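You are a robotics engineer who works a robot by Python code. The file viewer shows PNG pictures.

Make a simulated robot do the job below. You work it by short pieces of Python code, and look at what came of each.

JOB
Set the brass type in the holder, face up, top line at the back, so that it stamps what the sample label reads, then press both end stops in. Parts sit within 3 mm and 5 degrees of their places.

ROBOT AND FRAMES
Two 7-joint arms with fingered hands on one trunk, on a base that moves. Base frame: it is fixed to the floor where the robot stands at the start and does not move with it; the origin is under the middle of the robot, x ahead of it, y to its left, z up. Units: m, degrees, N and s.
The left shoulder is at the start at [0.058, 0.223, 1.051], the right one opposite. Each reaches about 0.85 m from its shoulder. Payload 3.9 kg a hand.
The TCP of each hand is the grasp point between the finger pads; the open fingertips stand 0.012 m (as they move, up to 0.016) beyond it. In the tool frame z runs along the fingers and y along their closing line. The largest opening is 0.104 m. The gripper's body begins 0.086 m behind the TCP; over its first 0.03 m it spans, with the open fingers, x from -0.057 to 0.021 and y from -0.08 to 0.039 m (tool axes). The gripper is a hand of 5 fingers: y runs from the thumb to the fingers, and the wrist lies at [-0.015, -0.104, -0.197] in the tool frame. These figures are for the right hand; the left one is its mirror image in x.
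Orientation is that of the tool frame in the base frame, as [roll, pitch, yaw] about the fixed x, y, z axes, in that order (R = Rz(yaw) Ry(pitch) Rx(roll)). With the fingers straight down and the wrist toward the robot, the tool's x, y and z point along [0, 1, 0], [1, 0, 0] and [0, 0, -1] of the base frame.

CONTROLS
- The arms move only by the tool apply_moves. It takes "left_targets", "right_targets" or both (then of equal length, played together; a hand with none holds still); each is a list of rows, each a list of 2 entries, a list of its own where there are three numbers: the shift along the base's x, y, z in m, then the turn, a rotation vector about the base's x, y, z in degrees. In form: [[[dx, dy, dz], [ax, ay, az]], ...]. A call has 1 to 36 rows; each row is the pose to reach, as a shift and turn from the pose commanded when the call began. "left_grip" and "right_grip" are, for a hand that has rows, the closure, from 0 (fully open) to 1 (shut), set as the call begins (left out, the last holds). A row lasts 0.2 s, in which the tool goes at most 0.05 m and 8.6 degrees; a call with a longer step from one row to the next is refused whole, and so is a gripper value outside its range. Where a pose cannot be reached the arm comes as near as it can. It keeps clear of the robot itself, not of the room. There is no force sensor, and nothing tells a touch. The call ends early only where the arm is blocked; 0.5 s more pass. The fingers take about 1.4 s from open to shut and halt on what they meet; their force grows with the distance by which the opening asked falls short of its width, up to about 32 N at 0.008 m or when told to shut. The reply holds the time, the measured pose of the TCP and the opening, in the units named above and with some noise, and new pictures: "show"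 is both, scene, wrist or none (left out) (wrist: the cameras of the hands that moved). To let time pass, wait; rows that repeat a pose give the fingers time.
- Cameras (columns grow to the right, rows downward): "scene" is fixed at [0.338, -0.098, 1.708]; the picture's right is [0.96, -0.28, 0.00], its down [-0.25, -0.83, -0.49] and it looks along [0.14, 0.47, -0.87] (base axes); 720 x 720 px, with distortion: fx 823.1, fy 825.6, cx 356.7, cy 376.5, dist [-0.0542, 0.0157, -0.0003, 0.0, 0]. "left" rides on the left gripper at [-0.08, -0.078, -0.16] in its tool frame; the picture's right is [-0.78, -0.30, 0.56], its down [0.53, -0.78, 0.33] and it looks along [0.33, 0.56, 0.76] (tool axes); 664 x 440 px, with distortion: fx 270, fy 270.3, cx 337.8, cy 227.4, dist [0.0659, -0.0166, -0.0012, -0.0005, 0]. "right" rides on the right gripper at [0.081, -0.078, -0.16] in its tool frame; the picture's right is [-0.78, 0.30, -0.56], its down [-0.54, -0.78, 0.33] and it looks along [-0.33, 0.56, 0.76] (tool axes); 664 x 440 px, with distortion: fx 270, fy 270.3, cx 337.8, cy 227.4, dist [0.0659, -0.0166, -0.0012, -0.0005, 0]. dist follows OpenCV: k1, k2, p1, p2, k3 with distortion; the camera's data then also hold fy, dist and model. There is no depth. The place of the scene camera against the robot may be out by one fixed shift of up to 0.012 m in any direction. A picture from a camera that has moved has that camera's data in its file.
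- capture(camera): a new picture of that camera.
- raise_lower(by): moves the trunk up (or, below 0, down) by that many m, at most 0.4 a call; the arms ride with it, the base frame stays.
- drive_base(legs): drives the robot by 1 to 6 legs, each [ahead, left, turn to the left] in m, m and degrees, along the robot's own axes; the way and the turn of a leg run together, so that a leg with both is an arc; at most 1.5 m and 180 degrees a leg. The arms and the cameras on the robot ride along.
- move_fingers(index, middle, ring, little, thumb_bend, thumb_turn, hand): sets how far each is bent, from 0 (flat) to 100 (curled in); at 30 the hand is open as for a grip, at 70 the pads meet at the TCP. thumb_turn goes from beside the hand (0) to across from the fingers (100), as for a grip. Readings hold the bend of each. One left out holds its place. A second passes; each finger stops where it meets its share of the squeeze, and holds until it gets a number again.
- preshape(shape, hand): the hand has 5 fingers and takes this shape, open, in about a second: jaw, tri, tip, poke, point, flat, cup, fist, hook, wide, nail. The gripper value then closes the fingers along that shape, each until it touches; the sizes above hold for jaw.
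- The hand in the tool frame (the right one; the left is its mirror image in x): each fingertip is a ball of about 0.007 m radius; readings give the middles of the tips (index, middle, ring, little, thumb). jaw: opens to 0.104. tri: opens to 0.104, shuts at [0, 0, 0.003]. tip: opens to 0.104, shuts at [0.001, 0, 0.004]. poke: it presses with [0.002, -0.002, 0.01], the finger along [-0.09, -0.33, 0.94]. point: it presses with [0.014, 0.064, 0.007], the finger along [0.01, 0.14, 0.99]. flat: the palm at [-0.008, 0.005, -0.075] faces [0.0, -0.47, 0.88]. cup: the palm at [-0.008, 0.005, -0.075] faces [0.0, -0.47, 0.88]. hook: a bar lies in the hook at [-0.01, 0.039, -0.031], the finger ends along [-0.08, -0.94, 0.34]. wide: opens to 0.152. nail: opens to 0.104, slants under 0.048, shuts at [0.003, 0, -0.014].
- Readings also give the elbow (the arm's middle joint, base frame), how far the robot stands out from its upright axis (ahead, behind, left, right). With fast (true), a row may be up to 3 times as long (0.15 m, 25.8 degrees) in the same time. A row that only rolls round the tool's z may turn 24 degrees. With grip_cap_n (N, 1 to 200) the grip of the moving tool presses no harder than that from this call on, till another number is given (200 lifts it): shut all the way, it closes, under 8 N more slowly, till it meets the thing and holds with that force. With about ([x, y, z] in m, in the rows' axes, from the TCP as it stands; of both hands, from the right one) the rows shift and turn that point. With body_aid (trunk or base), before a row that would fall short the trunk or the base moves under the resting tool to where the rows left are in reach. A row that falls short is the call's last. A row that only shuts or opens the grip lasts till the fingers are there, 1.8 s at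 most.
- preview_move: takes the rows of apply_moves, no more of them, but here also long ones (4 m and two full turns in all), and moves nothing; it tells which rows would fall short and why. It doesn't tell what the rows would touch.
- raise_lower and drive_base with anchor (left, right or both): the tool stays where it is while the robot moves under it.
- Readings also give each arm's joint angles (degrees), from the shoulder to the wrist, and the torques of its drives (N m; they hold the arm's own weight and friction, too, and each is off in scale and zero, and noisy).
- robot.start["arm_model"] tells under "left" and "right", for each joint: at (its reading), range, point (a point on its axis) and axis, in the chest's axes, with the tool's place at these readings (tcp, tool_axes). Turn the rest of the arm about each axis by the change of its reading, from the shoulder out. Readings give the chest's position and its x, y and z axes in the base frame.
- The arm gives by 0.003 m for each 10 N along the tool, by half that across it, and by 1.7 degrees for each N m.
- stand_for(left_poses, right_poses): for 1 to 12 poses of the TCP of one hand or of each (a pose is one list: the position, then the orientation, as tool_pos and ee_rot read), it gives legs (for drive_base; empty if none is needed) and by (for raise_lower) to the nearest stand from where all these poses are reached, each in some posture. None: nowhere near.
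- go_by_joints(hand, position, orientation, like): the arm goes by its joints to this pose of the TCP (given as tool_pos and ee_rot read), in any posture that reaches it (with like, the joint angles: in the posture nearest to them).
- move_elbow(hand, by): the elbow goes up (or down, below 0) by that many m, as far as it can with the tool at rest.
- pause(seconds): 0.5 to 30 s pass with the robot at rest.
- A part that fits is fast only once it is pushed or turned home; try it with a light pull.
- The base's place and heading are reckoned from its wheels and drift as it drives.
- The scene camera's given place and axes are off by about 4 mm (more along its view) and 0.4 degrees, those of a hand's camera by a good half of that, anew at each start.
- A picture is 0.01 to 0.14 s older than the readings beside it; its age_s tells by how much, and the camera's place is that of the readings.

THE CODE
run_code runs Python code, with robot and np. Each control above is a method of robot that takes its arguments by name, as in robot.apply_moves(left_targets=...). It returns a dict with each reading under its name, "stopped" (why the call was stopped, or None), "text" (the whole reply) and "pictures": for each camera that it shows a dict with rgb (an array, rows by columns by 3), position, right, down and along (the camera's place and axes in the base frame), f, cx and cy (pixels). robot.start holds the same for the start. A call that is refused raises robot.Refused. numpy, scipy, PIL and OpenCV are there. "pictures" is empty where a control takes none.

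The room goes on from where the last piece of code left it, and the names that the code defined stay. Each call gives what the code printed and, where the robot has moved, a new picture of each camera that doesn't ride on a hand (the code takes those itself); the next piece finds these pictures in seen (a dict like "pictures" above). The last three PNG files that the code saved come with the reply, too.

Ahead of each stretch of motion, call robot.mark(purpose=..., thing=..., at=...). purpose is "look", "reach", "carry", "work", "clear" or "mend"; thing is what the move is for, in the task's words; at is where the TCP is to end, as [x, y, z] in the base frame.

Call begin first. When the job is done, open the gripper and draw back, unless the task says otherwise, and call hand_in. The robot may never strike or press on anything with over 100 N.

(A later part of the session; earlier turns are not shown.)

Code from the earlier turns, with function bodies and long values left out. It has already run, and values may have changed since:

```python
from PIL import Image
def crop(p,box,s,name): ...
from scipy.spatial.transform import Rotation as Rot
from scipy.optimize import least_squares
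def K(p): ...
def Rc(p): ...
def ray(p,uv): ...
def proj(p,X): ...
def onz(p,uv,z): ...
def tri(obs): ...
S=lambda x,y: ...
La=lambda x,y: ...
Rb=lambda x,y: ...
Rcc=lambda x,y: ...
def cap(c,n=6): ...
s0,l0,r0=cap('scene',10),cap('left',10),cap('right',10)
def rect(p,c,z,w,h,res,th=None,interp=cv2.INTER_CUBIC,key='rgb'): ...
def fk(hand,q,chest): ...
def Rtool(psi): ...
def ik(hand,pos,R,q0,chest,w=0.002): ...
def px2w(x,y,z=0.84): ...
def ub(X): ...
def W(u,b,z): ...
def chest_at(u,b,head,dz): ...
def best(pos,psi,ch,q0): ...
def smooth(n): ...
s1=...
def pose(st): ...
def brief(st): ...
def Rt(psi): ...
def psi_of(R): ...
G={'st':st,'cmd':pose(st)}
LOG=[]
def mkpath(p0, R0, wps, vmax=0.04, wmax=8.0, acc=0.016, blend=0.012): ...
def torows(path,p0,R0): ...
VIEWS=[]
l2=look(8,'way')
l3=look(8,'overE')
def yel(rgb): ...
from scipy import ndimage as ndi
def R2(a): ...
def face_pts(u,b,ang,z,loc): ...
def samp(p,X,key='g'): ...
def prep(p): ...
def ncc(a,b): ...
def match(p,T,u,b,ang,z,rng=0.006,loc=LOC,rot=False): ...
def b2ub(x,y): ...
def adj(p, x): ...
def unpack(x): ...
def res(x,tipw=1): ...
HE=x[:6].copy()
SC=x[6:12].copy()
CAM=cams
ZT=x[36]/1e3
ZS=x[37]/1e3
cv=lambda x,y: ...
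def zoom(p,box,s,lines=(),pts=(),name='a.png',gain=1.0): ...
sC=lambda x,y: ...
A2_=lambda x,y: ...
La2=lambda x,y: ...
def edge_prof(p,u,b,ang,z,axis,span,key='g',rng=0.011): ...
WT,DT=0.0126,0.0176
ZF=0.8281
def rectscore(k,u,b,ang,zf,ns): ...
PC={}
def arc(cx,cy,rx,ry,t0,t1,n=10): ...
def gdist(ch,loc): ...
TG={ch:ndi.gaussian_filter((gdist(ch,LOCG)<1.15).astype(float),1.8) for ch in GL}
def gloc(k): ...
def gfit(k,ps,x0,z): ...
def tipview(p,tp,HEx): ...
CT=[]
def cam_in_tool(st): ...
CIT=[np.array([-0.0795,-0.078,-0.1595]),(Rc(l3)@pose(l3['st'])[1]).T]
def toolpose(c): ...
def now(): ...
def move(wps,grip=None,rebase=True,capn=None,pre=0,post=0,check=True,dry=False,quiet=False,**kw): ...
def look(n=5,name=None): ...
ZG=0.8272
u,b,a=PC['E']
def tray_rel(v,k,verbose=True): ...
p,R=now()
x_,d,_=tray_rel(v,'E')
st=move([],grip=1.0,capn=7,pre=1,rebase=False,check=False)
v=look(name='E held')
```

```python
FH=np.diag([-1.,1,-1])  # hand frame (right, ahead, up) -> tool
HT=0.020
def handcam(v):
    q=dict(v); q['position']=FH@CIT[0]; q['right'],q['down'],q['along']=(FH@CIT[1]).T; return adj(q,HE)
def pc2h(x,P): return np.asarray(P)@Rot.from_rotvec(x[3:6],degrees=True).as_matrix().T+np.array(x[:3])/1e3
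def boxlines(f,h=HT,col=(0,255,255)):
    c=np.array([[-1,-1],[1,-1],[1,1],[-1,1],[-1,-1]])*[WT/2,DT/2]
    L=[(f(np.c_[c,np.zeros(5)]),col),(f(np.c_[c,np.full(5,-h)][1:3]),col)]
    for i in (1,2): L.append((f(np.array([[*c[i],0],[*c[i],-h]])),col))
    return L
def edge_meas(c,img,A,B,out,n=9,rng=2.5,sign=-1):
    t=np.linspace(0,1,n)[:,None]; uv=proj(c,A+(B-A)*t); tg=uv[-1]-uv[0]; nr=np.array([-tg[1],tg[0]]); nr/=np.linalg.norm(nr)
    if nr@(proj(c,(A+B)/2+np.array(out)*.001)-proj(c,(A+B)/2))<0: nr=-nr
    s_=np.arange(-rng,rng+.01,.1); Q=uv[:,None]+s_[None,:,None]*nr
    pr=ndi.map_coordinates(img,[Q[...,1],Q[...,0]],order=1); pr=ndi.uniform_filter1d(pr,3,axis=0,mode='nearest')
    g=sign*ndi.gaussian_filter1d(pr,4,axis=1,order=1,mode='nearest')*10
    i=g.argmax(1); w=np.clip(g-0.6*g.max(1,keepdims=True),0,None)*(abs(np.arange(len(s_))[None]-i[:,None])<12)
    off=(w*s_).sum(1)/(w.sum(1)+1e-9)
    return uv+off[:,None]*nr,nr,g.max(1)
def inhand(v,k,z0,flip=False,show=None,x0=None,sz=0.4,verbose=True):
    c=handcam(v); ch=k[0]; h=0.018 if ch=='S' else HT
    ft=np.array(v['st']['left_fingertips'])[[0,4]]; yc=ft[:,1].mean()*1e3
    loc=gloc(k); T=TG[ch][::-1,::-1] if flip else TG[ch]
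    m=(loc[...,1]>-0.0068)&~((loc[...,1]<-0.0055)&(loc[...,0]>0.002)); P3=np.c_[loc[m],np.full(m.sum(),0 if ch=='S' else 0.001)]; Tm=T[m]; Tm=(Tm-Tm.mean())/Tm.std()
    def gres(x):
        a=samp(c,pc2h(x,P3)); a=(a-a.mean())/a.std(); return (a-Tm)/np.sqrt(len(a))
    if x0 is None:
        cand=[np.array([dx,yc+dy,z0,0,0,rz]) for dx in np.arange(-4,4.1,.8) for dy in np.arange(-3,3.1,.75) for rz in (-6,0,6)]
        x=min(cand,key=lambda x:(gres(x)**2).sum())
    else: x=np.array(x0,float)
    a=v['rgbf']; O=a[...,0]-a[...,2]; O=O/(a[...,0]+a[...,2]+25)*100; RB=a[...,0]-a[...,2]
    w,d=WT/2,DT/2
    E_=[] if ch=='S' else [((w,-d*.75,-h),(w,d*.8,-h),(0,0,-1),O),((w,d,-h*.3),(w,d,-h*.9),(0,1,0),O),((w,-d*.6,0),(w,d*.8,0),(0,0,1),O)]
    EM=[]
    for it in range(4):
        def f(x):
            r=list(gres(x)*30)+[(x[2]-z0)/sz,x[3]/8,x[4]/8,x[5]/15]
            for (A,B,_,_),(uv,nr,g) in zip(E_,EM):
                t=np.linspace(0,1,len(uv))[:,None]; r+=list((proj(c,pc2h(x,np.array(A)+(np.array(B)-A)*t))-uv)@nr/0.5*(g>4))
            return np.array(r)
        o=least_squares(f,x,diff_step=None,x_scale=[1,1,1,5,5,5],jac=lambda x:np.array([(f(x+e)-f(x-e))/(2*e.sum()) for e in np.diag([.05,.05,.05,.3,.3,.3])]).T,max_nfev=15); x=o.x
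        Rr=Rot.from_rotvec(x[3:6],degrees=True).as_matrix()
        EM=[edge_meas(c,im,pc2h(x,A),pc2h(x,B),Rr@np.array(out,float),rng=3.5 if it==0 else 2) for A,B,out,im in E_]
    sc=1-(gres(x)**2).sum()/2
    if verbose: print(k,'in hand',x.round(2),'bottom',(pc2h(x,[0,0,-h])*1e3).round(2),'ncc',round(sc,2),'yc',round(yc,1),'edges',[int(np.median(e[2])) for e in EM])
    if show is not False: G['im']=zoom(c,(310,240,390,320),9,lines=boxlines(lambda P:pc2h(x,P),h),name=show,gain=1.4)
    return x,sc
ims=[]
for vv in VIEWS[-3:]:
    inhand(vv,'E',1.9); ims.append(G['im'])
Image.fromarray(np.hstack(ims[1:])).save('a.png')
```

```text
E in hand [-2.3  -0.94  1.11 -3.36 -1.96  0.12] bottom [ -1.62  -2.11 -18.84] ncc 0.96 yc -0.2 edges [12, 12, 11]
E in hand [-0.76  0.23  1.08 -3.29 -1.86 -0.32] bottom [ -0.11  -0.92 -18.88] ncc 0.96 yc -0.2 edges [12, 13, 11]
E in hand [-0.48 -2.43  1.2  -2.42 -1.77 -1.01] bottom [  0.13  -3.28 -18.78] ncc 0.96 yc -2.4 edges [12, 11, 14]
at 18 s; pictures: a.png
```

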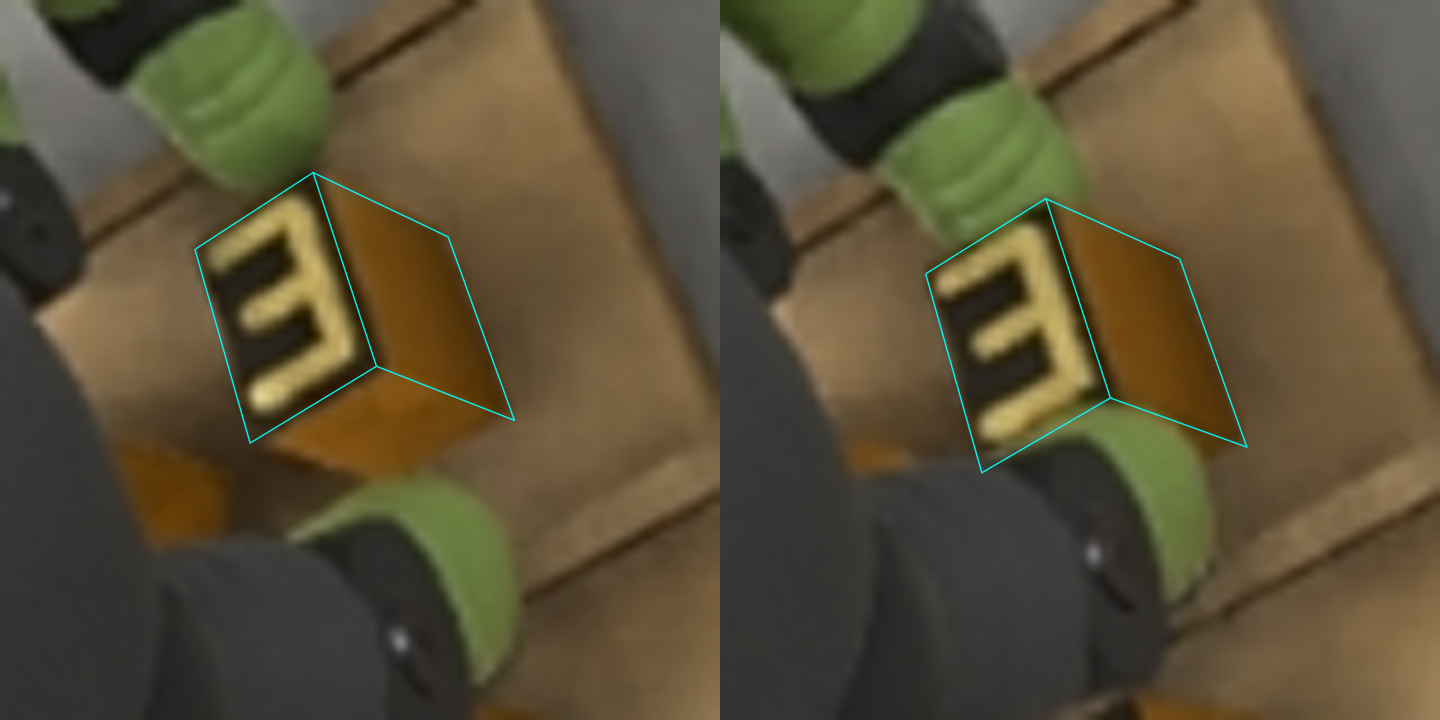

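```python
HOLD=np.array([-0.0497,0.5567,0.44]); ZR=0.8196; ZFL=0.8113
PITCH=0.01308; U0=-0.0617
def h2w(hp,lx,ly,z): return face_pts(hp[0],hp[1],hp[2],z,np.array([lx,ly]))
def slot(row,i): return np.array([U0+PITCH*i,0.020 if row==0 else -0.020])
def holder_fit(c,verbose=True,sz=0.5,hp0=None):
    Wh=c['rgbf'].min(2); c['wh']=Wh
    S_=[]
    for yc in (0.020,-0.020):
        for s_ in (-1,1):
            for x_ in np.arange(-0.066,0.0661,0.003): S_.append((x_,yc+s_*0.0117,0,1,0.0029))
            for y_ in np.arange(-0.011,0.0111,0.002): S_.append((s_*0.0716,yc+y_,1,0,0.0058))
    S_=np.array(S_); hp=np.r_[HOLD if hp0 is None else hp0,ZR]
    t=np.arange(-0.009,0.00901,0.0001)
    for it,rng in enumerate((0.004,0.002,0.001)):
        loc=S_[:,None,:2]+t[None,:,None]*S_[:,None,2:4]; X=face_pts(*hp[:3],hp[3],loc); uv=proj(c,X)
        ok=((uv>1)&(uv<[Wh.shape[1]-2,Wh.shape[0]-2])).all(-1)[:,45:-45].all(1)
        pr=samp(c,X,'wh'); M=[];I=[]
        for i in np.where(ok)[0]:
            wd=S_[i,4]; hw=int(round(wd/2/.0001)); g=ndi.gaussian_filter1d(pr[i],3,order=1); c0=np.where(abs(t)<=rng)[0]; c0=c0[(c0-hw-12>=0)&(c0+hw+12<len(t))]
            sc=np.minimum(g[c0-hw],-g[c0+hw]); j=c0[sc.argmax()]
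            if pr[i][j]<85 or pr[i][j]-max(pr[i][j-hw-12],pr[i][j+hw+12])<0.42*pr[i][j]: continue
            def cen(gg,j):
                w=np.clip(gg[j-8:j+9]-.5*gg[j-8:j+9].max(),0,None); return j-8+(w*np.arange(17)).sum()/(w.sum()+1e-9)
            e1,e2=cen(g,j-hw),cen(-g,j+hw)
            if abs((e2-e1)*.0001-wd)>0.0008: continue
            tt=t[0]+(e1+e2)/2*.0001; M.append(proj(c,face_pts(*hp[:3],hp[3],S_[i,:2]+tt*S_[i,2:4]))); I.append(i)
        M=np.array(M);I=np.array(I)
        def f(x):
            h=np.r_[HOLD,ZR]+x*[1e-3,1e-3,1,1e-3]; q=(ub(onz(c,M,h[3]))-h[:2])@R2(h[2])
            return np.r_[((q-S_[I,:2])*S_[I,2:4]).sum(1)*1e3/0.35,x[0]/2,x[1]/2,x[2]/.3,x[3]/sz]
        o=least_squares(f,(hp-np.r_[HOLD,ZR])/[1e-3,1e-3,1,1e-3],loss='soft_l1'); hp=np.r_[HOLD,ZR]+o.x*[1e-3,1e-3,1,1e-3]
    if verbose: print('holder d(u,b,ang,z)',o.x.round(2),'n rail/end',(S_[I,3]==1).sum(),(S_[I,2]==1).sum(),'rms',round(np.sqrt(np.mean(o.fun[:-4]**2))*.35,2))
    return hp
def holderlines(hp,col=(255,0,255)):
    L=[]
    for yc in (.02,-.02): L.append((face_pts(*hp[:3],hp[3],np.array([[-1,-1],[1,-1],[1,1],[-1,1],[-1,-1]])*[.0687,.0102]+[0,yc]),col))
    return L
for n in ('s','l0','l2'): holder_fit(CAM[n])
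x,_=inhand(VIEWS[-1],'E',1.9,sz=0.1,show=False)
p,R=now()
off=R@FH@(x[:3]/1e3)
tg=h2w(HOLD,*(slot(0,0)+[0.003,0]),0.843); Rg=Rt(HOLD[2]-x[5]); tg[:2]-=(Rg@FH@(x[:3]/1e3))[:2]
robot.mark(purpose='carry',thing='brass type E',at=list(tg-[0,0,0.013]))
st=move([([p[0],p[1],0.864],R,0.02),([tg[0],tg[1],0.864],Rg),(tg,Rg,0.012)])
v=look(name='E hover'); x,_=inhand(v,'E',1.9,sz=0.1); im1=G['im']
c=adj(v,HE); hp=holder_fit(c)
zoom(c,(270,150,600,440),4,lines=holderlines(hp),name='a.png'); Image.fromarray(im1).save('b.png')
```

```text
holder d(u,b,ang,z) [-0.11  0.28 -0.08 -0.04] n rail/end 180 40 rms 0.12
holder d(u,b,ang,z) [-0.15  0.16 -0.09  0.36] n rail/end 180 40 rms 0.13
holder d(u,b,ang,z) [-0.09 -0.07 -0.12  0.32] n rail/end 88 17 rms 0.15
E in hand [-0.16 -2.76  1.85 -2.71 -1.72 -0.93] bottom [  0.43  -3.71 -18.12] ncc 0.96 yc -2.4 edges [13, 11, 14]
t20.9 12 rows; err(u,b,z) [-1.9  2.4  1. ] (reading [-2.7  0.2  0.9]) deg [ 0.    0.02 -0.08] at [-110.3  581.4  844. ] psi 1.3 w 0.0145 q [ 10  41 -44 127   1 -93  75]
E in hand [-0.2  -2.46  1.86 -1.69 -2.83 -0.46] bottom [  0.78  -3.05 -18.11] ncc 0.95 yc -2.4 edges [11, 11, 12]
holder d(u,b,ang,z) [0.61 1.42 0.03 0.14] n rail/end 148 30 rms 0.15
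at 21 s; pictures: scene, a.png, b.png
```

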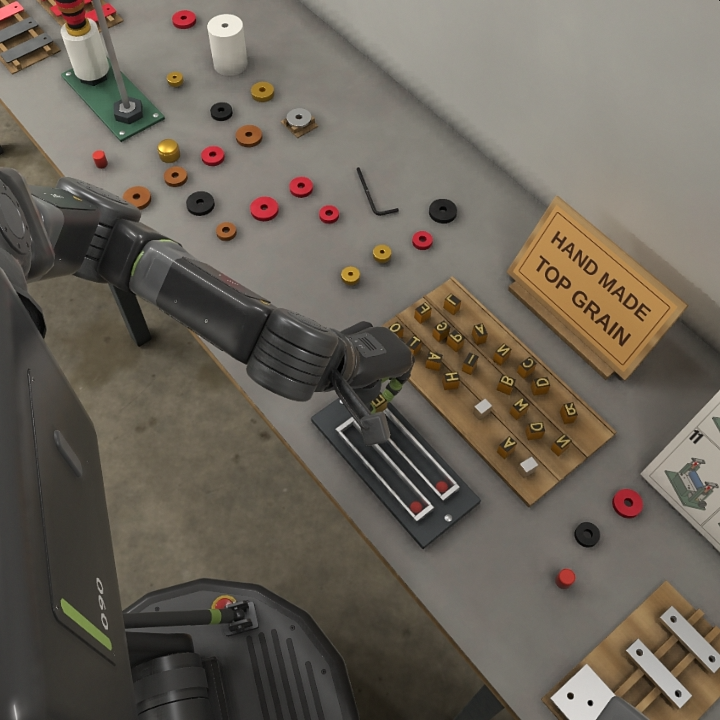

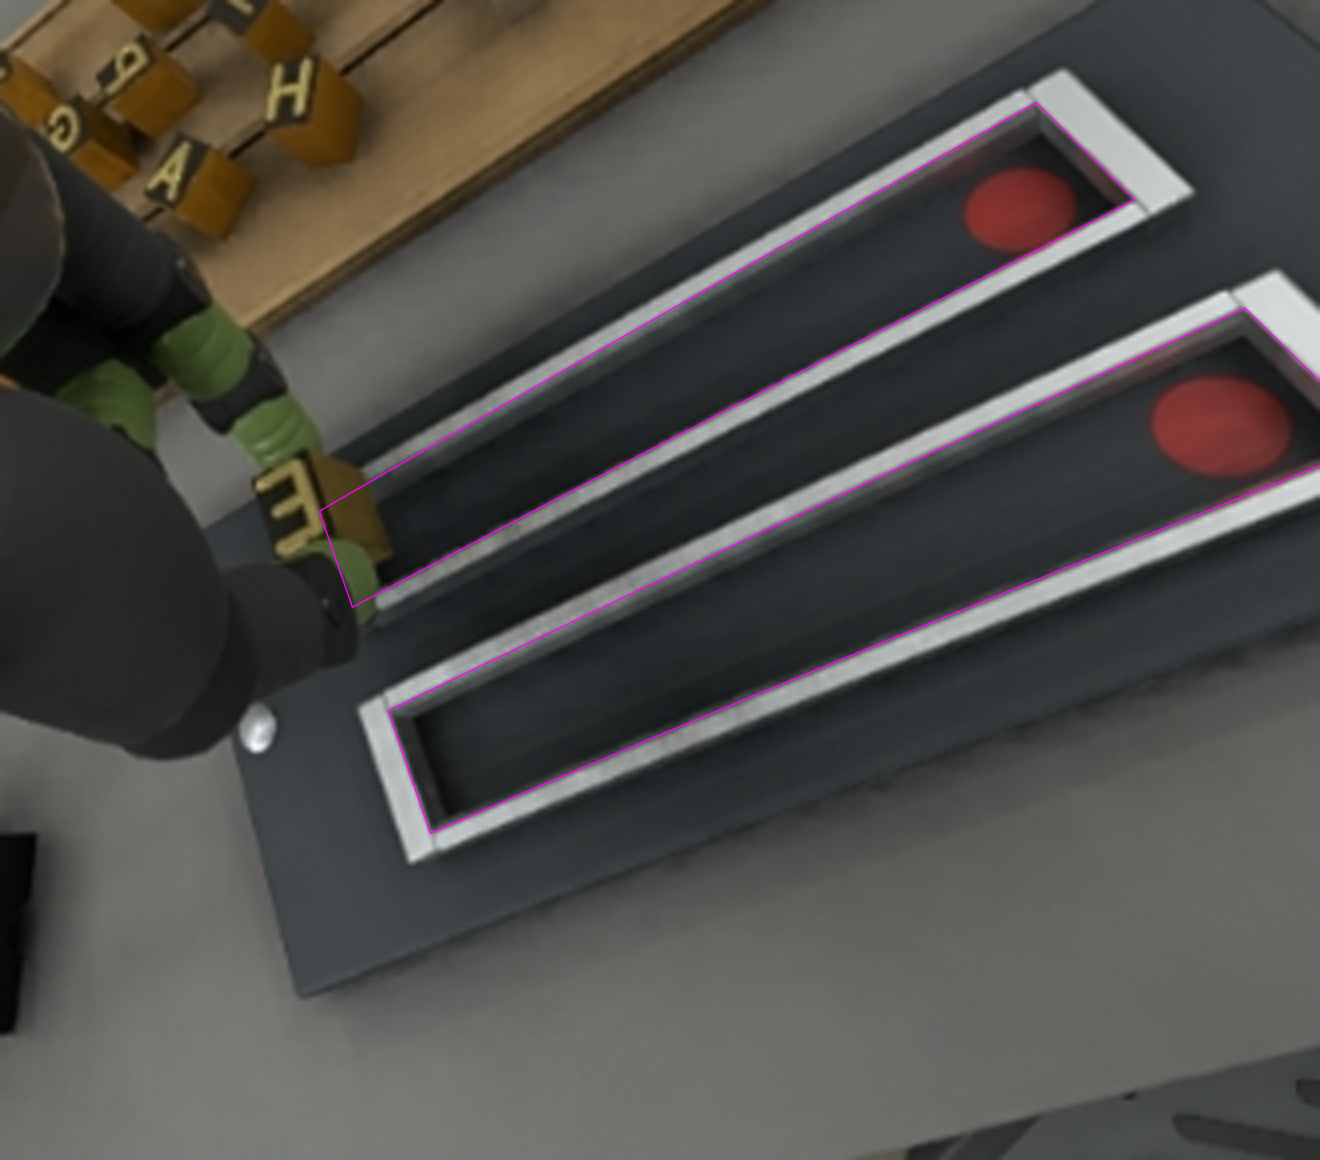

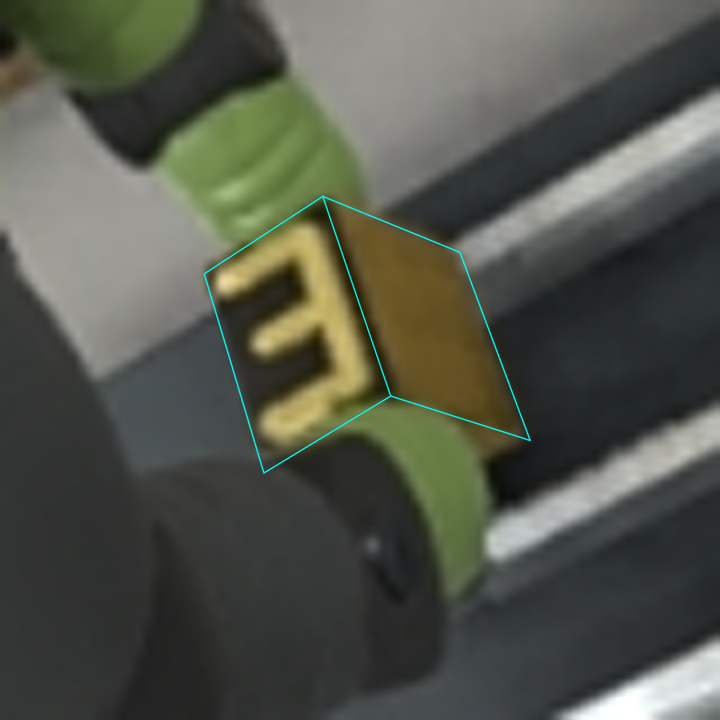

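```python
PITCH=0.01305; U0=-0.0612; TB=np.array([-2.6,-2.2])
def held_rel(v,x,hp,h=HT,verbose=True,usetilt=0.7):
    p,R=toolpose(v); xx=np.array(x,float); xx[3:5]=(xx[3:5]-TB)*usetilt if h==HT else 0
    top=p+R@FH@pc2h(xx,[0,0,0]); bot=p+R@FH@pc2h(xx,[0,0,-h])
    L=lambda X:np.r_[(ub(X)-hp[:2])@R2(hp[2]),X[2]-(hp[3]-ZR)-ZFL]
    ang=(psi_of(R)+x[5]-hp[2]+90)%180-90
    if verbose: print('  in holder: top',(L(top)*1e3).round(2),'bottom',(L(bot)*1e3).round(2),'ang',round(ang,1),'tilt',xx[3:5].round(1))
    return dict(p=p,R=R,top=top,bot=bot,Lt=L(top),Lb=L(bot),ang=ang,hp=hp)
def tcp_for(hr,lx,ly,lz,mix=0.0):
    hp=hr['hp']; dR=Rot.from_euler('z',-hr['ang'],degrees=True).as_matrix()
    ref=hr['bot'].copy(); ref[:2]+=mix*(hr['top']-hr['bot'])[:2]
    return h2w(hp,lx,ly,ZFL+hp[3]-ZR+lz)-dR@(ref-hr['p']),dR@hr['R']
hr=held_rel(v,x,hp); sl=slot(0,0); print(sl)
st=move([(*tcp_for(hr,sl[0]+0.0015,sl[1],0.0105),0.004),(*tcp_for(hr,sl[0]+0.001,sl[1],0.005),0.004),(*tcp_for(hr,sl[0],sl[1],0.0008,0.4),0.003)],blend=0.002)
def survey(k,z0,flip=False,x0=None,name='a.png'):
    v=look(name=k); x,sc=inhand(v,k,z0,flip=flip,sz=0.1,x0=x0); im1=G['im']
    c=adj(v,HE); hp=holder_fit(c); hr=held_rel(v,x,hp,h=0.018 if k[0]=='S' else HT)
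    im=zoom(c,(270,200,450,380),4,lines=holderlines(hp),name=None,gain=1.3)
    if name: Image.fromarray(np.hstack([im,im1])).save(name)
    hr['x']=x; hr['sc']=sc; hr['v']=v
    return hr
hr=survey('E',1.9); print(st['left_fingertips'])
```

```text
in holder: top [-61.2   21.37  34.45] bottom [-61.05  21.59  14.45] ang 0.4 tilt [ 0.6 -0.4]
[-0.0612  0.02  ]
t22.0 4 rows; err(u,b,z) [-0.2 -1.8  0.8] (reading [-0.2 -2.4 -0.1]) deg [-0.    0.09 -0.08] at [-110.6  578.1  831.2] psi 0.8 w 0.0145 q [  9  41 -45 126  -1 -90  76]
E in hand [-0.23 -1.93  1.81 -3.23 -3.08 -0.58] bottom [  0.83  -3.06 -18.13] ncc 0.92 yc -2.4 edges [11, 9, 8]
holder d(u,b,ang,z) [-0.31  0.06  0.03  0.87] n rail/end 141 30 rms 0.15
  in holder: top [-60.61  19.93  20.83] bottom [-60.41  19.74   0.84] ang -0.2 tilt [-0.4 -0.6]
[[-0.0013, 0.012, 0.0035], [0.0075, -0.0021, -0.0598], [0.025, -0.0042, -0.0658], [0.0369, -0.0048, -0.0711], [-0.0004, -0.0169, 0.0031]]
at 22 s; pictures: scene, a.png
```

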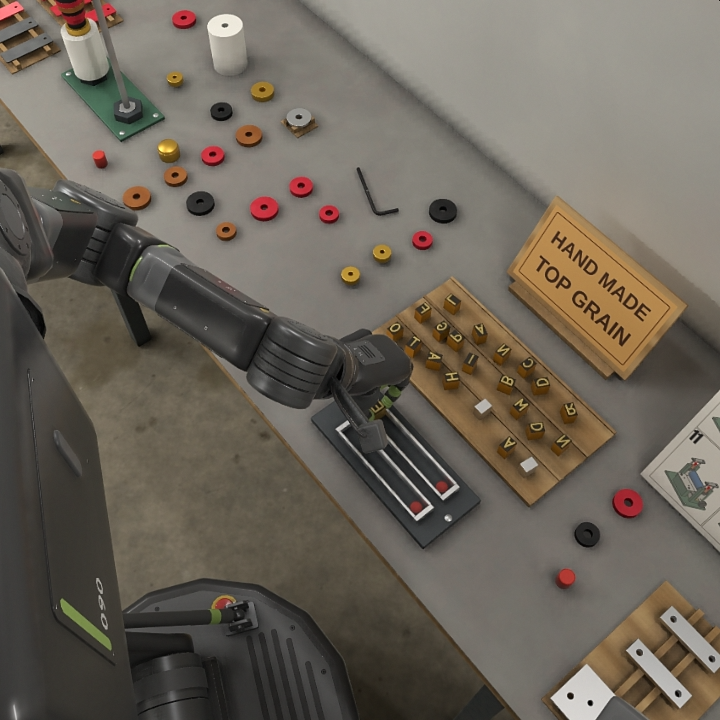

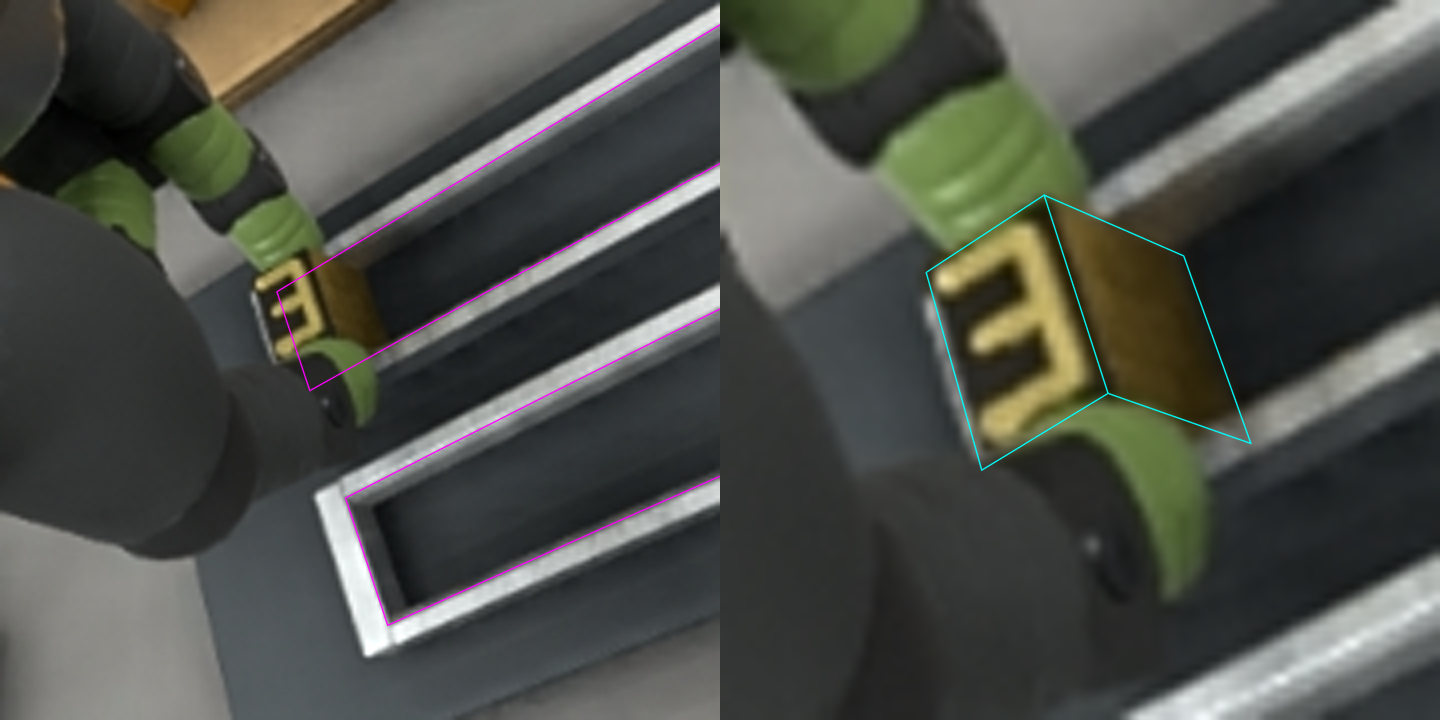

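```python
LEFT=set(PC)-{'E'}; PLACED={'E':(0,0)}
def clearance(k,psi,yoff=0,half=0.021):
    u,b,_=PC[k]; d=R2(psi)@[0,1]; out={}
    for nm,s_,r,ext in (('idx',1,0.007,0.003),('thb',-1,0.008,0.005)):
        bs=(9,'')
        for e in (0,ext):
            c=np.array([u,b])+d*(s_*(half+e)+yoff)
            for j in LEFT-{k}:
                q=abs((c-PC[j][:2])@R2(PC[j][2]))-[WT/2,DT/2]; bs=min(bs,(np.linalg.norm(np.maximum(q,0))-r,j))
        out[nm]=(round(bs[0]*1e3,1),bs[1])
    return out
def sync_holder(hr):
    hp=hr['hp']; l=(ub(hr['p'])-hp[:2])@R2(hp[2])
    G['cmd']=(h2w(HOLD,*l,hr['p'][2]-(hp[3]-ZR)),Rot.from_euler('z',HOLD[2]-hp[2],degrees=True).as_matrix()@hr['R'])
def tray_loc(v,verbose=True):
    c=adj(v,HE); ob={}
    for k in LEFT:
        z=ZS if k[0]=='S' else ZT; uv=proj(c,W(*PC[k][:2],z))
        if not(15<uv[0]<649 and 15<uv[1]<425): continue
        m=match(c,TG[k[0]],*PC[k],z,rng=0.002,loc=gloc(k))
        if m[3]>0.84: ob[k]=proj(c,W(m[0],m[1],z))
    def f(x):
        r=[]
        for k,uv in ob.items(): r+=list((proj(c,W(PC[k][0]+x[0]/1e3,PC[k][1]+x[1]/1e3,(ZS if k[0]=='S' else ZT)+x[2]/1e3))-uv)/0.35)
        return np.r_[r,x/[1.5,1.5,0.7]]
    o=least_squares(f,np.zeros(3),loss='soft_l1')
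    if verbose: print('  tray d(u,b,z)',o.x.round(2),list(ob),'rms px',round(np.sqrt(np.mean(o.fun[:-3]**2))*.35,2) if ob else None)
    return W(*(o.x/1e3))
ZUP=0.864; YOFF=0.0012; ZG=0.8272
def turnpts(pa,psa,pb,psb):
    n=int(abs(psb-psa)//100)+1
    return [(np.array(pa)+(np.array(pb)-pa)*(i/n),Rt(psa+(psb-psa)*i/n)) for i in range(1,n+1)]
def unwrap(ps): return ps-360 if ps>100 else ps
def grasp_pose(k,psi,pc=None):
    pc=PC[k] if pc is None else pc
    return W(pc[0],pc[1],ZG-(0.0015 if k[0]=='S' else 0))+Rt(psi)[:,1]*YOFF,Rt(psi)
def nm(k): return 'spacer' if k[0]=='S' else 'brass type '+k[0]
def release_and_reach(prev,k,psi,grip=0.745,yc=-0.0024):
    p,R=G['cmd']; up=p+R[:,1]*yc*0.8
    robot.mark(purpose='clear',thing=nm(prev),at=[up[0],up[1],ZUP])
    move([],grip=grip,pre=1,rebase=False,check=False)
    tg,Rg=grasp_pose(k,psi); print('clearance',clearance(k,psi,YOFF))
    robot.mark(purpose='reach',thing=nm(k),at=list(tg))
    a=np.array([up[0],up[1],0.858]); b_=np.array([tg[0],tg[1],0.858])
    move([(up+[0,0,0.003],R,0.006),(a,R,0.02)]+turnpts(a,unwrap(psi_of(R)),b_,psi)+[(tg+[0,0,0.012],Rg,0.02),(tg,Rg,0.008)],rebase=False,blend=0.008)
    return at_pick(k,psi)
def at_pick(k,psi,name='a.png'):
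    v=look(name=k+' open'); d=tray_loc(v); p,R=toolpose(v); pt=p-d
    c=adj(v,HE); c['position']=c['position']-d; z=ZS if k[0]=='S' else ZT
    m=match(c,TG[k[0]],*PC[k],z,rng=0.003,loc=gloc(k)); x_,sc=gfit(k,[c],m[:3],z)
    tg,Rg=grasp_pose(k,psi,x_); e=FH@R.T@(tg-pt)
    print(' ',k,'score',round(sc,2),'vs map',((x_-PC[k])*[1e3,1e3,1]).round(1),'needed shift (hand frame)',(e*1e3).round(2),'chain err',((pt-G['cmd'][0])*1e3).round(1),'dpsi',round((x_[2]-psi_of(R)+90)%180-90,1))
    G['cmd']=(pt,R)
    if name: zoom(c,(280,200,440,360),5,name=name,gain=1.3)
    return dict(k=k,psi=psi,e=e,tg=tg,Rg=Rg,sc=sc,pt=pt)
sync_holder(hr)
pk=release_and_reach('E','D2',PC['D2'][2]-180)
```

```text
t23.6 1 rows; err(u,b,z) [-0.5 -0.5  0.6] (reading [-0.4 -0.8 -0.3]) deg [ 0.02  0.04 -0.01] at [-110.7  577.5  830.9] psi 0.8 w 0.0257 q [  9  41 -45 126  -1 -90  76]
clearance {'idx': (np.float64(8.8), 'N2'), 'thb': (np.float64(4.2), 'A3')}
t26.4 11 rows; err(u,b,z) [ 1.3 -1.9  0.6] (reading [ 2.1  0.6 -1. ]) deg [ 0.09 -0.06  0.12] at [ 29.2 709.9 827.8] psi -30.5 w 0.0258 q [ 36  28 -50  90  21 -65  39]
  tray d(u,b,z) [ 0.11 -2.19  0.77] ['S2', 'I', 'A1', 'A3', 'D2', 'N2'] rms px 0.62
  D2 score 0.92 vs map [0.1 0.  0.2] needed shift (hand frame) [-0.8  -0.77  0.15] chain err [ 0.7 -1.  -0.1] dpsi 0.1
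at 26 s; pictures: scene, a.png
```

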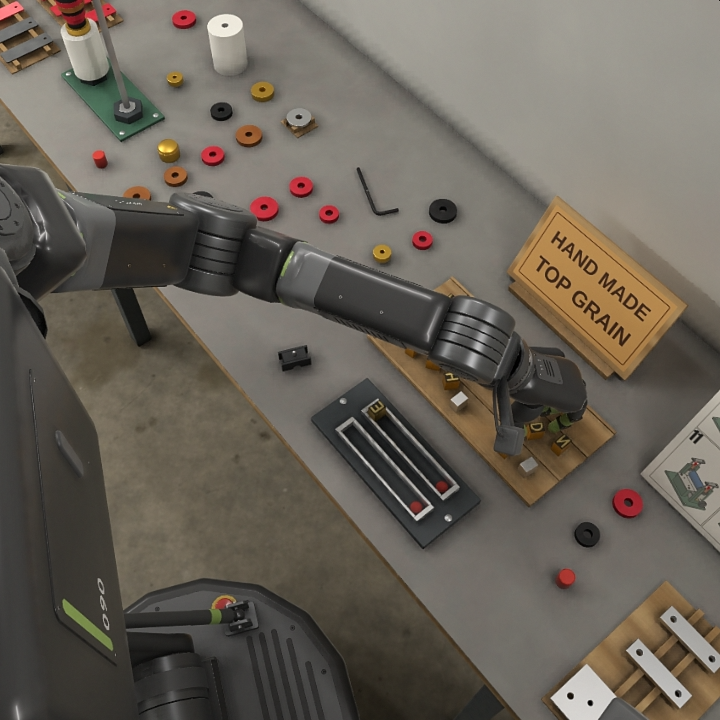

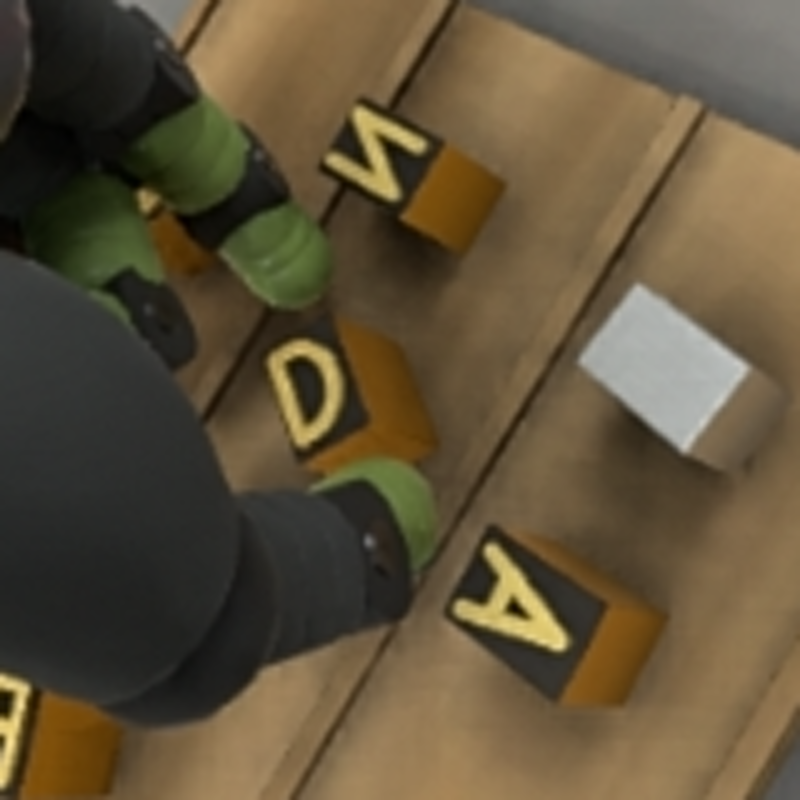

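```python
s2=prep(cap('scene',6)); cs2=adj(s2,SC)
a=zoom(cs2,(360,310,620,510),5,name='a.png'); 
v=VIEWS[-1]; Image.fromarray(v['rgb']).resize((1328,880),Image.BICUBIC).save('b.png')
zoom(adj(s1,SC),(360,310,620,510),5,name='c.png')
print(LOG[-1]['st']['text'])
```

```text
time_s: 26.4
left_tool_pos: [0.6692, 0.2461, 0.8262]
left_ee_rot: [179.9, -0.1, 82.1]
left_width: 0.0258
left_shape: tip
left_bend: [59.0, 93.0, 95.0, 96.0, 60.0, 100.0]
left_fingertips: [[0.0004, 0.021, 0.0043], [0.0094, -0.0029, -0.0471], [0.0244, -0.007, -0.0559], [0.036, -0.009, -0.0619], [-0.0001, -0.0209, 0.0033]]
left_joint angles: [35.5, 28.0, -49.9, 90.4, 20.9, -64.9, 39.4]
left_joint torques: [15.87, 1.21, 5.67, 3.8, -0.75, 0.61, 0.09]
left_elbow: [0.333, 0.4723, 1.015]
right_tool_pos: [0.551, -0.1862, 1.1409]
right_ee_rot: [-179.8, 0.1, 89.8]
right_width: 0.1036
right_shape: jaw
right_bend: [30.0, 30.0, 30.0, 30.0, 30.0, 97.0]
right_fingertips: [[0.0062, 0.0578, 0.0033], [-0.0103, 0.0592, 0.0038], [-0.0282, 0.0593, 0.0002], [-0.0434, 0.0574, -0.0187], [0.0003, -0.0589, 0.0021]]
right_joint angles: [78.0, 72.8, -56.6, 126.4, -109.1, 86.5, -129.9]
right_joint torques: [7.43, 1.74, 3.9, 0.18, -0.25, -0.52, 0.01]
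right_elbow: [0.2626, -0.4198, 1.2349]
left joints allow a turn about the tool's z of: [120.0, -130.0]
trunk travel left (down, up): [-0.362, 0.029]
robot x, y, heading: [0.1419, 0.1118, -0.1]
stands out: [0.571, 0.325, 0.443, 0.605]
chest position: [0.1137, 0.1096, 1.246]
chest axes: [[1.0, -0.0034, -0.0056], [0.0034, 1.0, 0.0003], [0.0056, -0.0003, 1.0]]
at 26 s; pictures: a.png, b.png, c.png
```

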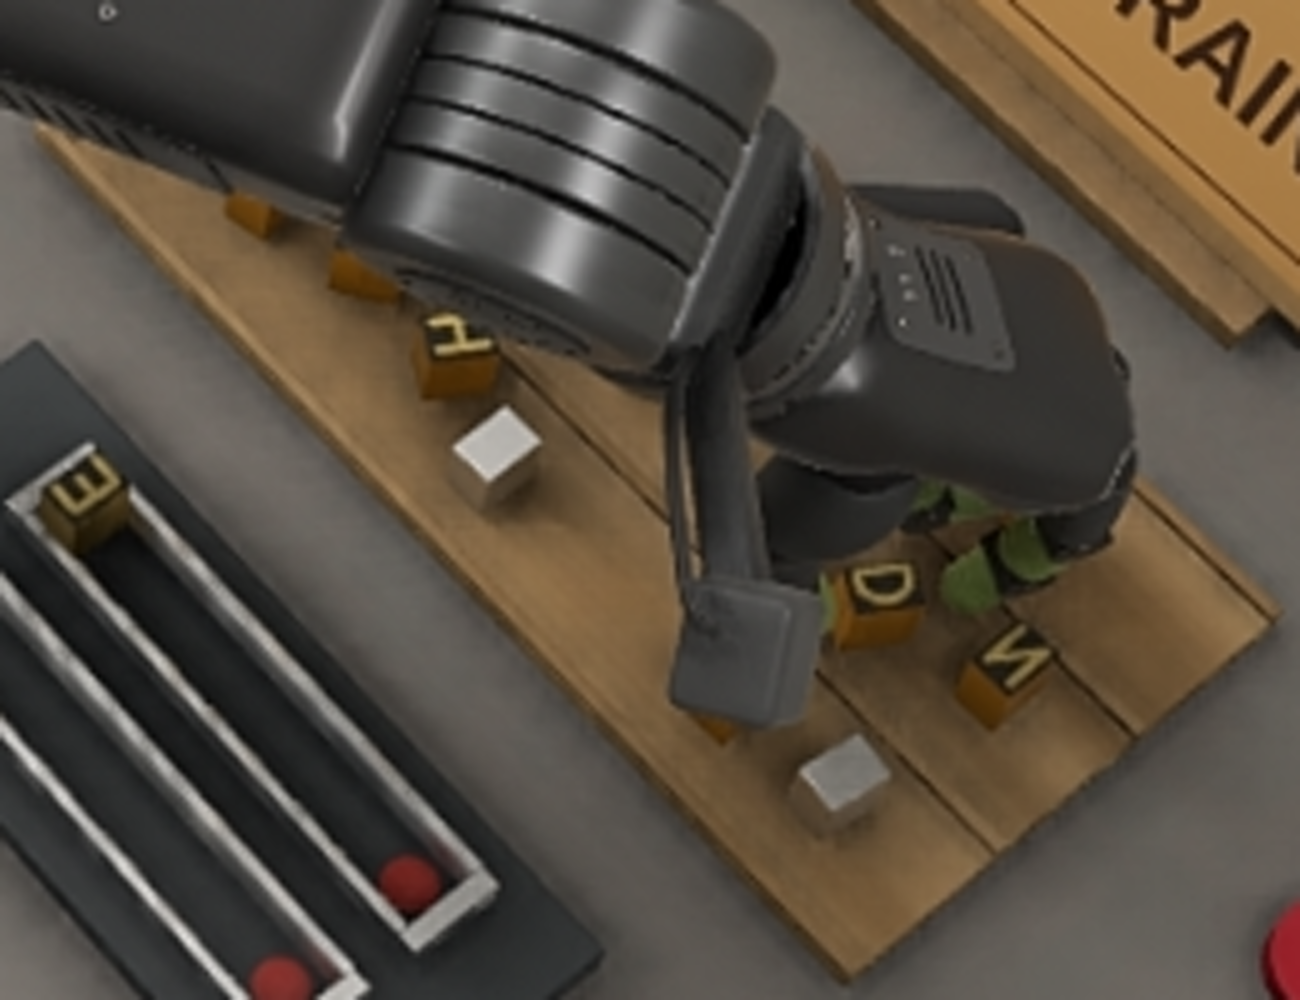

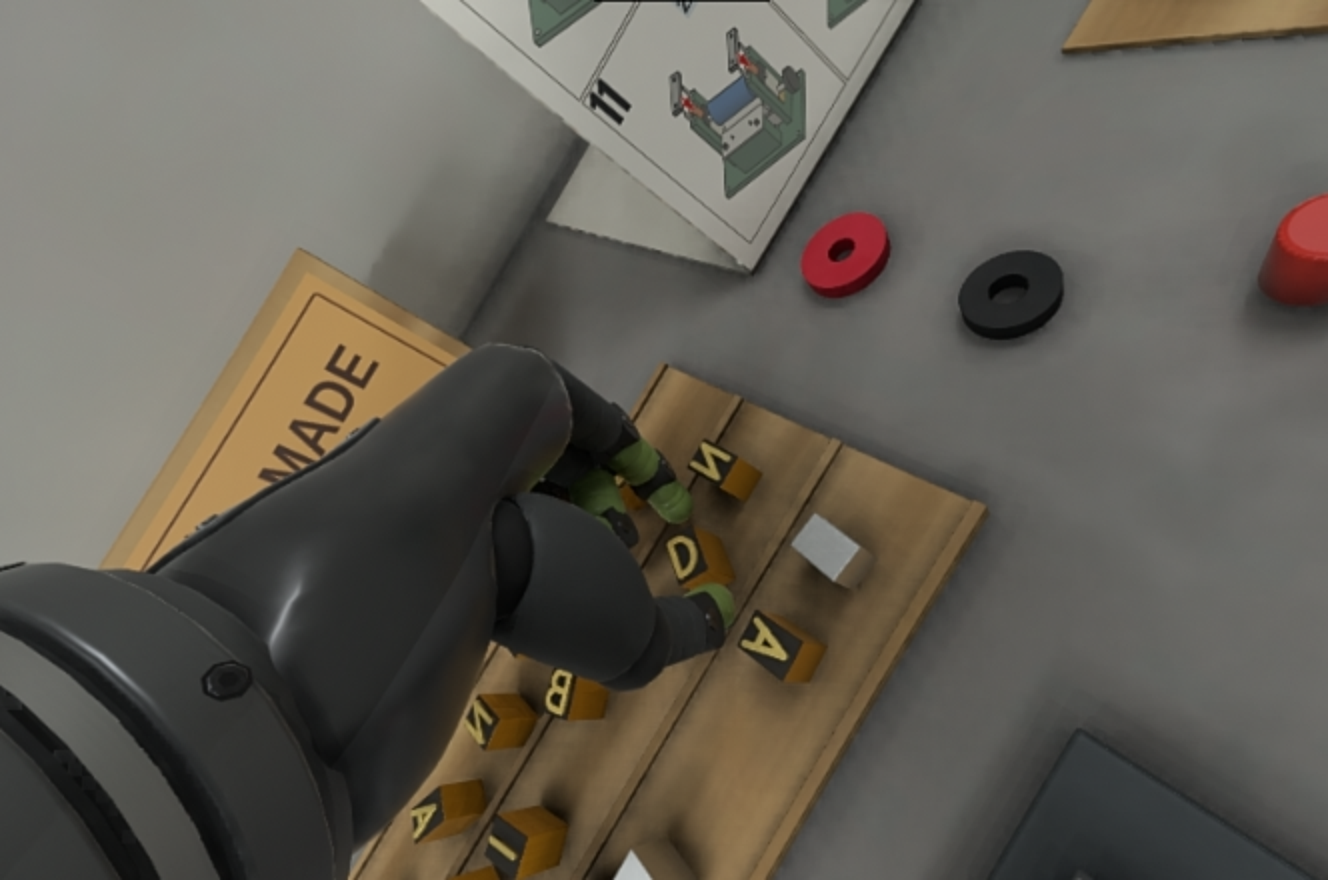

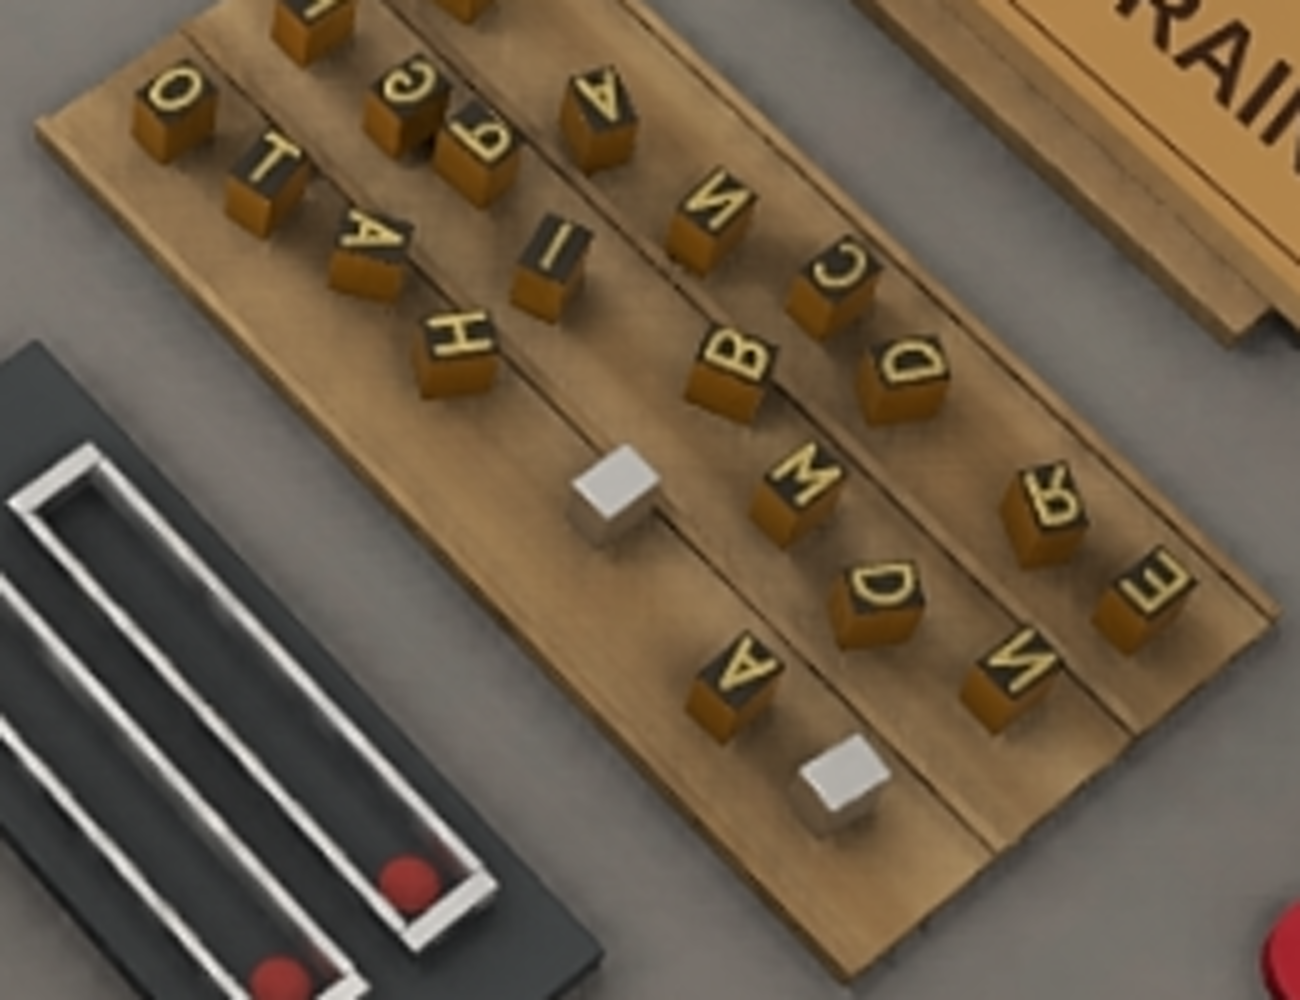

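```python
L_=LOG[-1]; p,R=L_['p0'],L_['R0']; up=p+R[:,1]*-0.0024*0.8; tg,Rg=L_['tgt']; a=np.array([up[0],up[1],0.858]); b_=np.array([tg[0],tg[1],0.858])
for q,_ in mkpath(p,R,[(up+[0,0,0.003],R,0.006),(a,R,0.02)]+turnpts(a,psi_of(R),b_,-30.6)+[(tg+[0,0,0.012],Rg,0.02),(tg,Rg,0.008)],blend=0.008): print((np.r_[ub(q),q[2]]*1e3).round(1),end=' ')
print()
X=onz(cs2,(360+497/5-.5,310+443/5-.5),ZS); x_,sc=gfit('S1',[cs2],[*ub(X),5],ZS); print(x_,sc,PC['S1']); PC['S1']=x_
for k in ['H','D2','N2','S2']: 
    x_,sc=gfit(k,[cs2],PC[k],ZS if k[0]=='S' else ZT); print(k,((x_-PC[k])*[1e3,1e3,1]).round(1),round(sc,2))
def placed_check(c,hp=None,keys=None):
    hp=np.r_[HOLD,ZR] if hp is None else hp; out={}
    for k,(row,i) in PLACED.items():
        if keys and k not in keys: continue
        z=ZFL+hp[3]-ZR+(0.018 if k[0]=='S' else 0.021); u,b=ub(h2w(hp,*slot(row,i),0))
        m=match(c,TG[k[0]],u,b,hp[2],z,rng=0.002,loc=gloc(k)); x_,sc=gfit(k,[c],m[:3],z)
        out[k]=np.r_[((x_[:2]-hp[:2])@R2(hp[2])-slot(row,i))*1e3,x_[2]-hp[2],sc]
    return out
print(placed_check(cs2,holder_fit(cs2)))
```

```text
[-110.2  576.2  836.2] [-110.   576.4  852.5] [-95.6 590.6 858. ] [-70.7 615.  858. ] [-44.4 640.9 858. ] [-18.  666.7 858. ] [  7.8 692.1 858. ] [ 26.  709.9 856.4] [ 27.9 711.8 841.1] [ 27.9 711.8 833.4] [ 27.9 711.8 827.2] 
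[-0.0596  0.6645  0.9472] 0.9815988675979864 [-0.0341  0.6807 -0.0045]
H [-0.2 -0.   2.1] 0.81
D2 [-0.  -0.  -0.1] 0.91
N2 [-1.7 -0.2  3. ] 0.91
S2 [ 0.2 -0.3  0.4] 0.96
holder d(u,b,ang,z) [-0.16  0.24 -0.05 -0.16] n rail/end 171 31 rms 0.16
{'E': array([ 0.214 ,  0.3091, -0.8522,  0.83  ])}
at 26 s; pictures: none, as the robot has not moved
```

```python
PC['N2']=gfit('N2',[cs2],PC['N2'],ZT)[0]
def grasp(pk,flip=False):
    k=pk['k']
    if abs(pk['e'][0])>0.0012 or abs(pk['e'][1])>0.002 or abs(pk['e'][2])>0.0012:
        move([(pk['tg'],pk['Rg'])],rebase=False,check=False)
    move([],grip=1.0,capn=7,pre=1,rebase=False,check=False)
    z0=((ZS if k[0]=='S' else ZF)-G['cmd'][0][2])*1e3
    v=look(name=k+' held'); x,sc=inhand(v,k,z0,flip=flip,sz=0.1); print('  tips',G['st']['left_fingertips'][0],G['st']['left_fingertips'][4])
    assert 0.012<G['st']['left_width']<0.018 and sc>0.8
    LEFT.discard(k)
    return dict(k=k,x=x,z0=z0,flip=flip)
def carry(h,row,i,dry=False,side=0.0045):
    k,x=h['k'],h['x']; p,R=G['cmd']; hh=0.018 if k[0]=='S' else HT
    ps=HOLD[2]-x[5]-(180 if h['flip'] else 0); Rg=Rt(ps)
    tg=h2w(HOLD,*(slot(row,i)+[side,0]),ZR+0.005+hh-h['z0']/1e3); tg[:2]-=(Rg@FH@(x[:3]/1e3))[:2]
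    a=np.array([p[0],p[1],ZUP]); b_=np.array([tg[0],tg[1],ZUP])
    robot.mark(purpose='carry',thing=nm(k),at=list(tg-[0,0,0.013]))
    move([(a,R,0.02)]+turnpts(a,unwrap(psi_of(R)),b_,ps)+[(tg,Rg,0.01)],rebase=False,blend=0.008,dry=dry)
    if dry: return
    hr=survey(k,h['z0'],flip=h['flip']); sync_holder(hr); return hr
h=grasp(pk,flip=True)
hr=carry(h,0,1)
```

```text
t27.7 1 rows; err(u,b,z) [-0.1 -1.7  0.7] (reading [ 0.6  0.5 -0.9]) deg [ 0.01 -0.03  0.02] at [ 28.9 710.4 827.7] psi -30.5 w 0.0134 q [ 36  28 -50  90  21 -65  40]
D2 in hand [-0.61 -1.15  0.99 -4.85 -1.62  0.07] bottom [ -0.04  -2.84 -18.93] ncc 0.94 yc -1.1 edges [12, 11, 8]
  tips [-0.0008, 0.0129, 0.0038] [-0.0002, -0.0151, 0.0029]
t33.1 24 rows; err(u,b,z) [-3.4 -0.5  1.4] (reading [-3.1  0.   1. ]) deg [-0.11  0.25 -0.03] at [-97.5 574.7 845. ] psi -179.7 w 0.0119 q [  50   39  -66   86   94 -100 -114]
D2 in hand [ 0.18 -0.92  0.97 -2.04 -1.24  2.08] bottom [  0.63  -1.63 -19.02] ncc 0.91 yc -0.7 edges [15, 11, 7]
holder d(u,b,ang,z) [-1.67  1.02 -0.18  1.19] n rail/end 51 29 rms 0.15
  in holder: top [-46.22  18.16  33.45] bottom [-45.99  17.93  13.45] ang 2.2 tilt [0.4 0.7]
at 33 s; pictures: scene, a.png
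```

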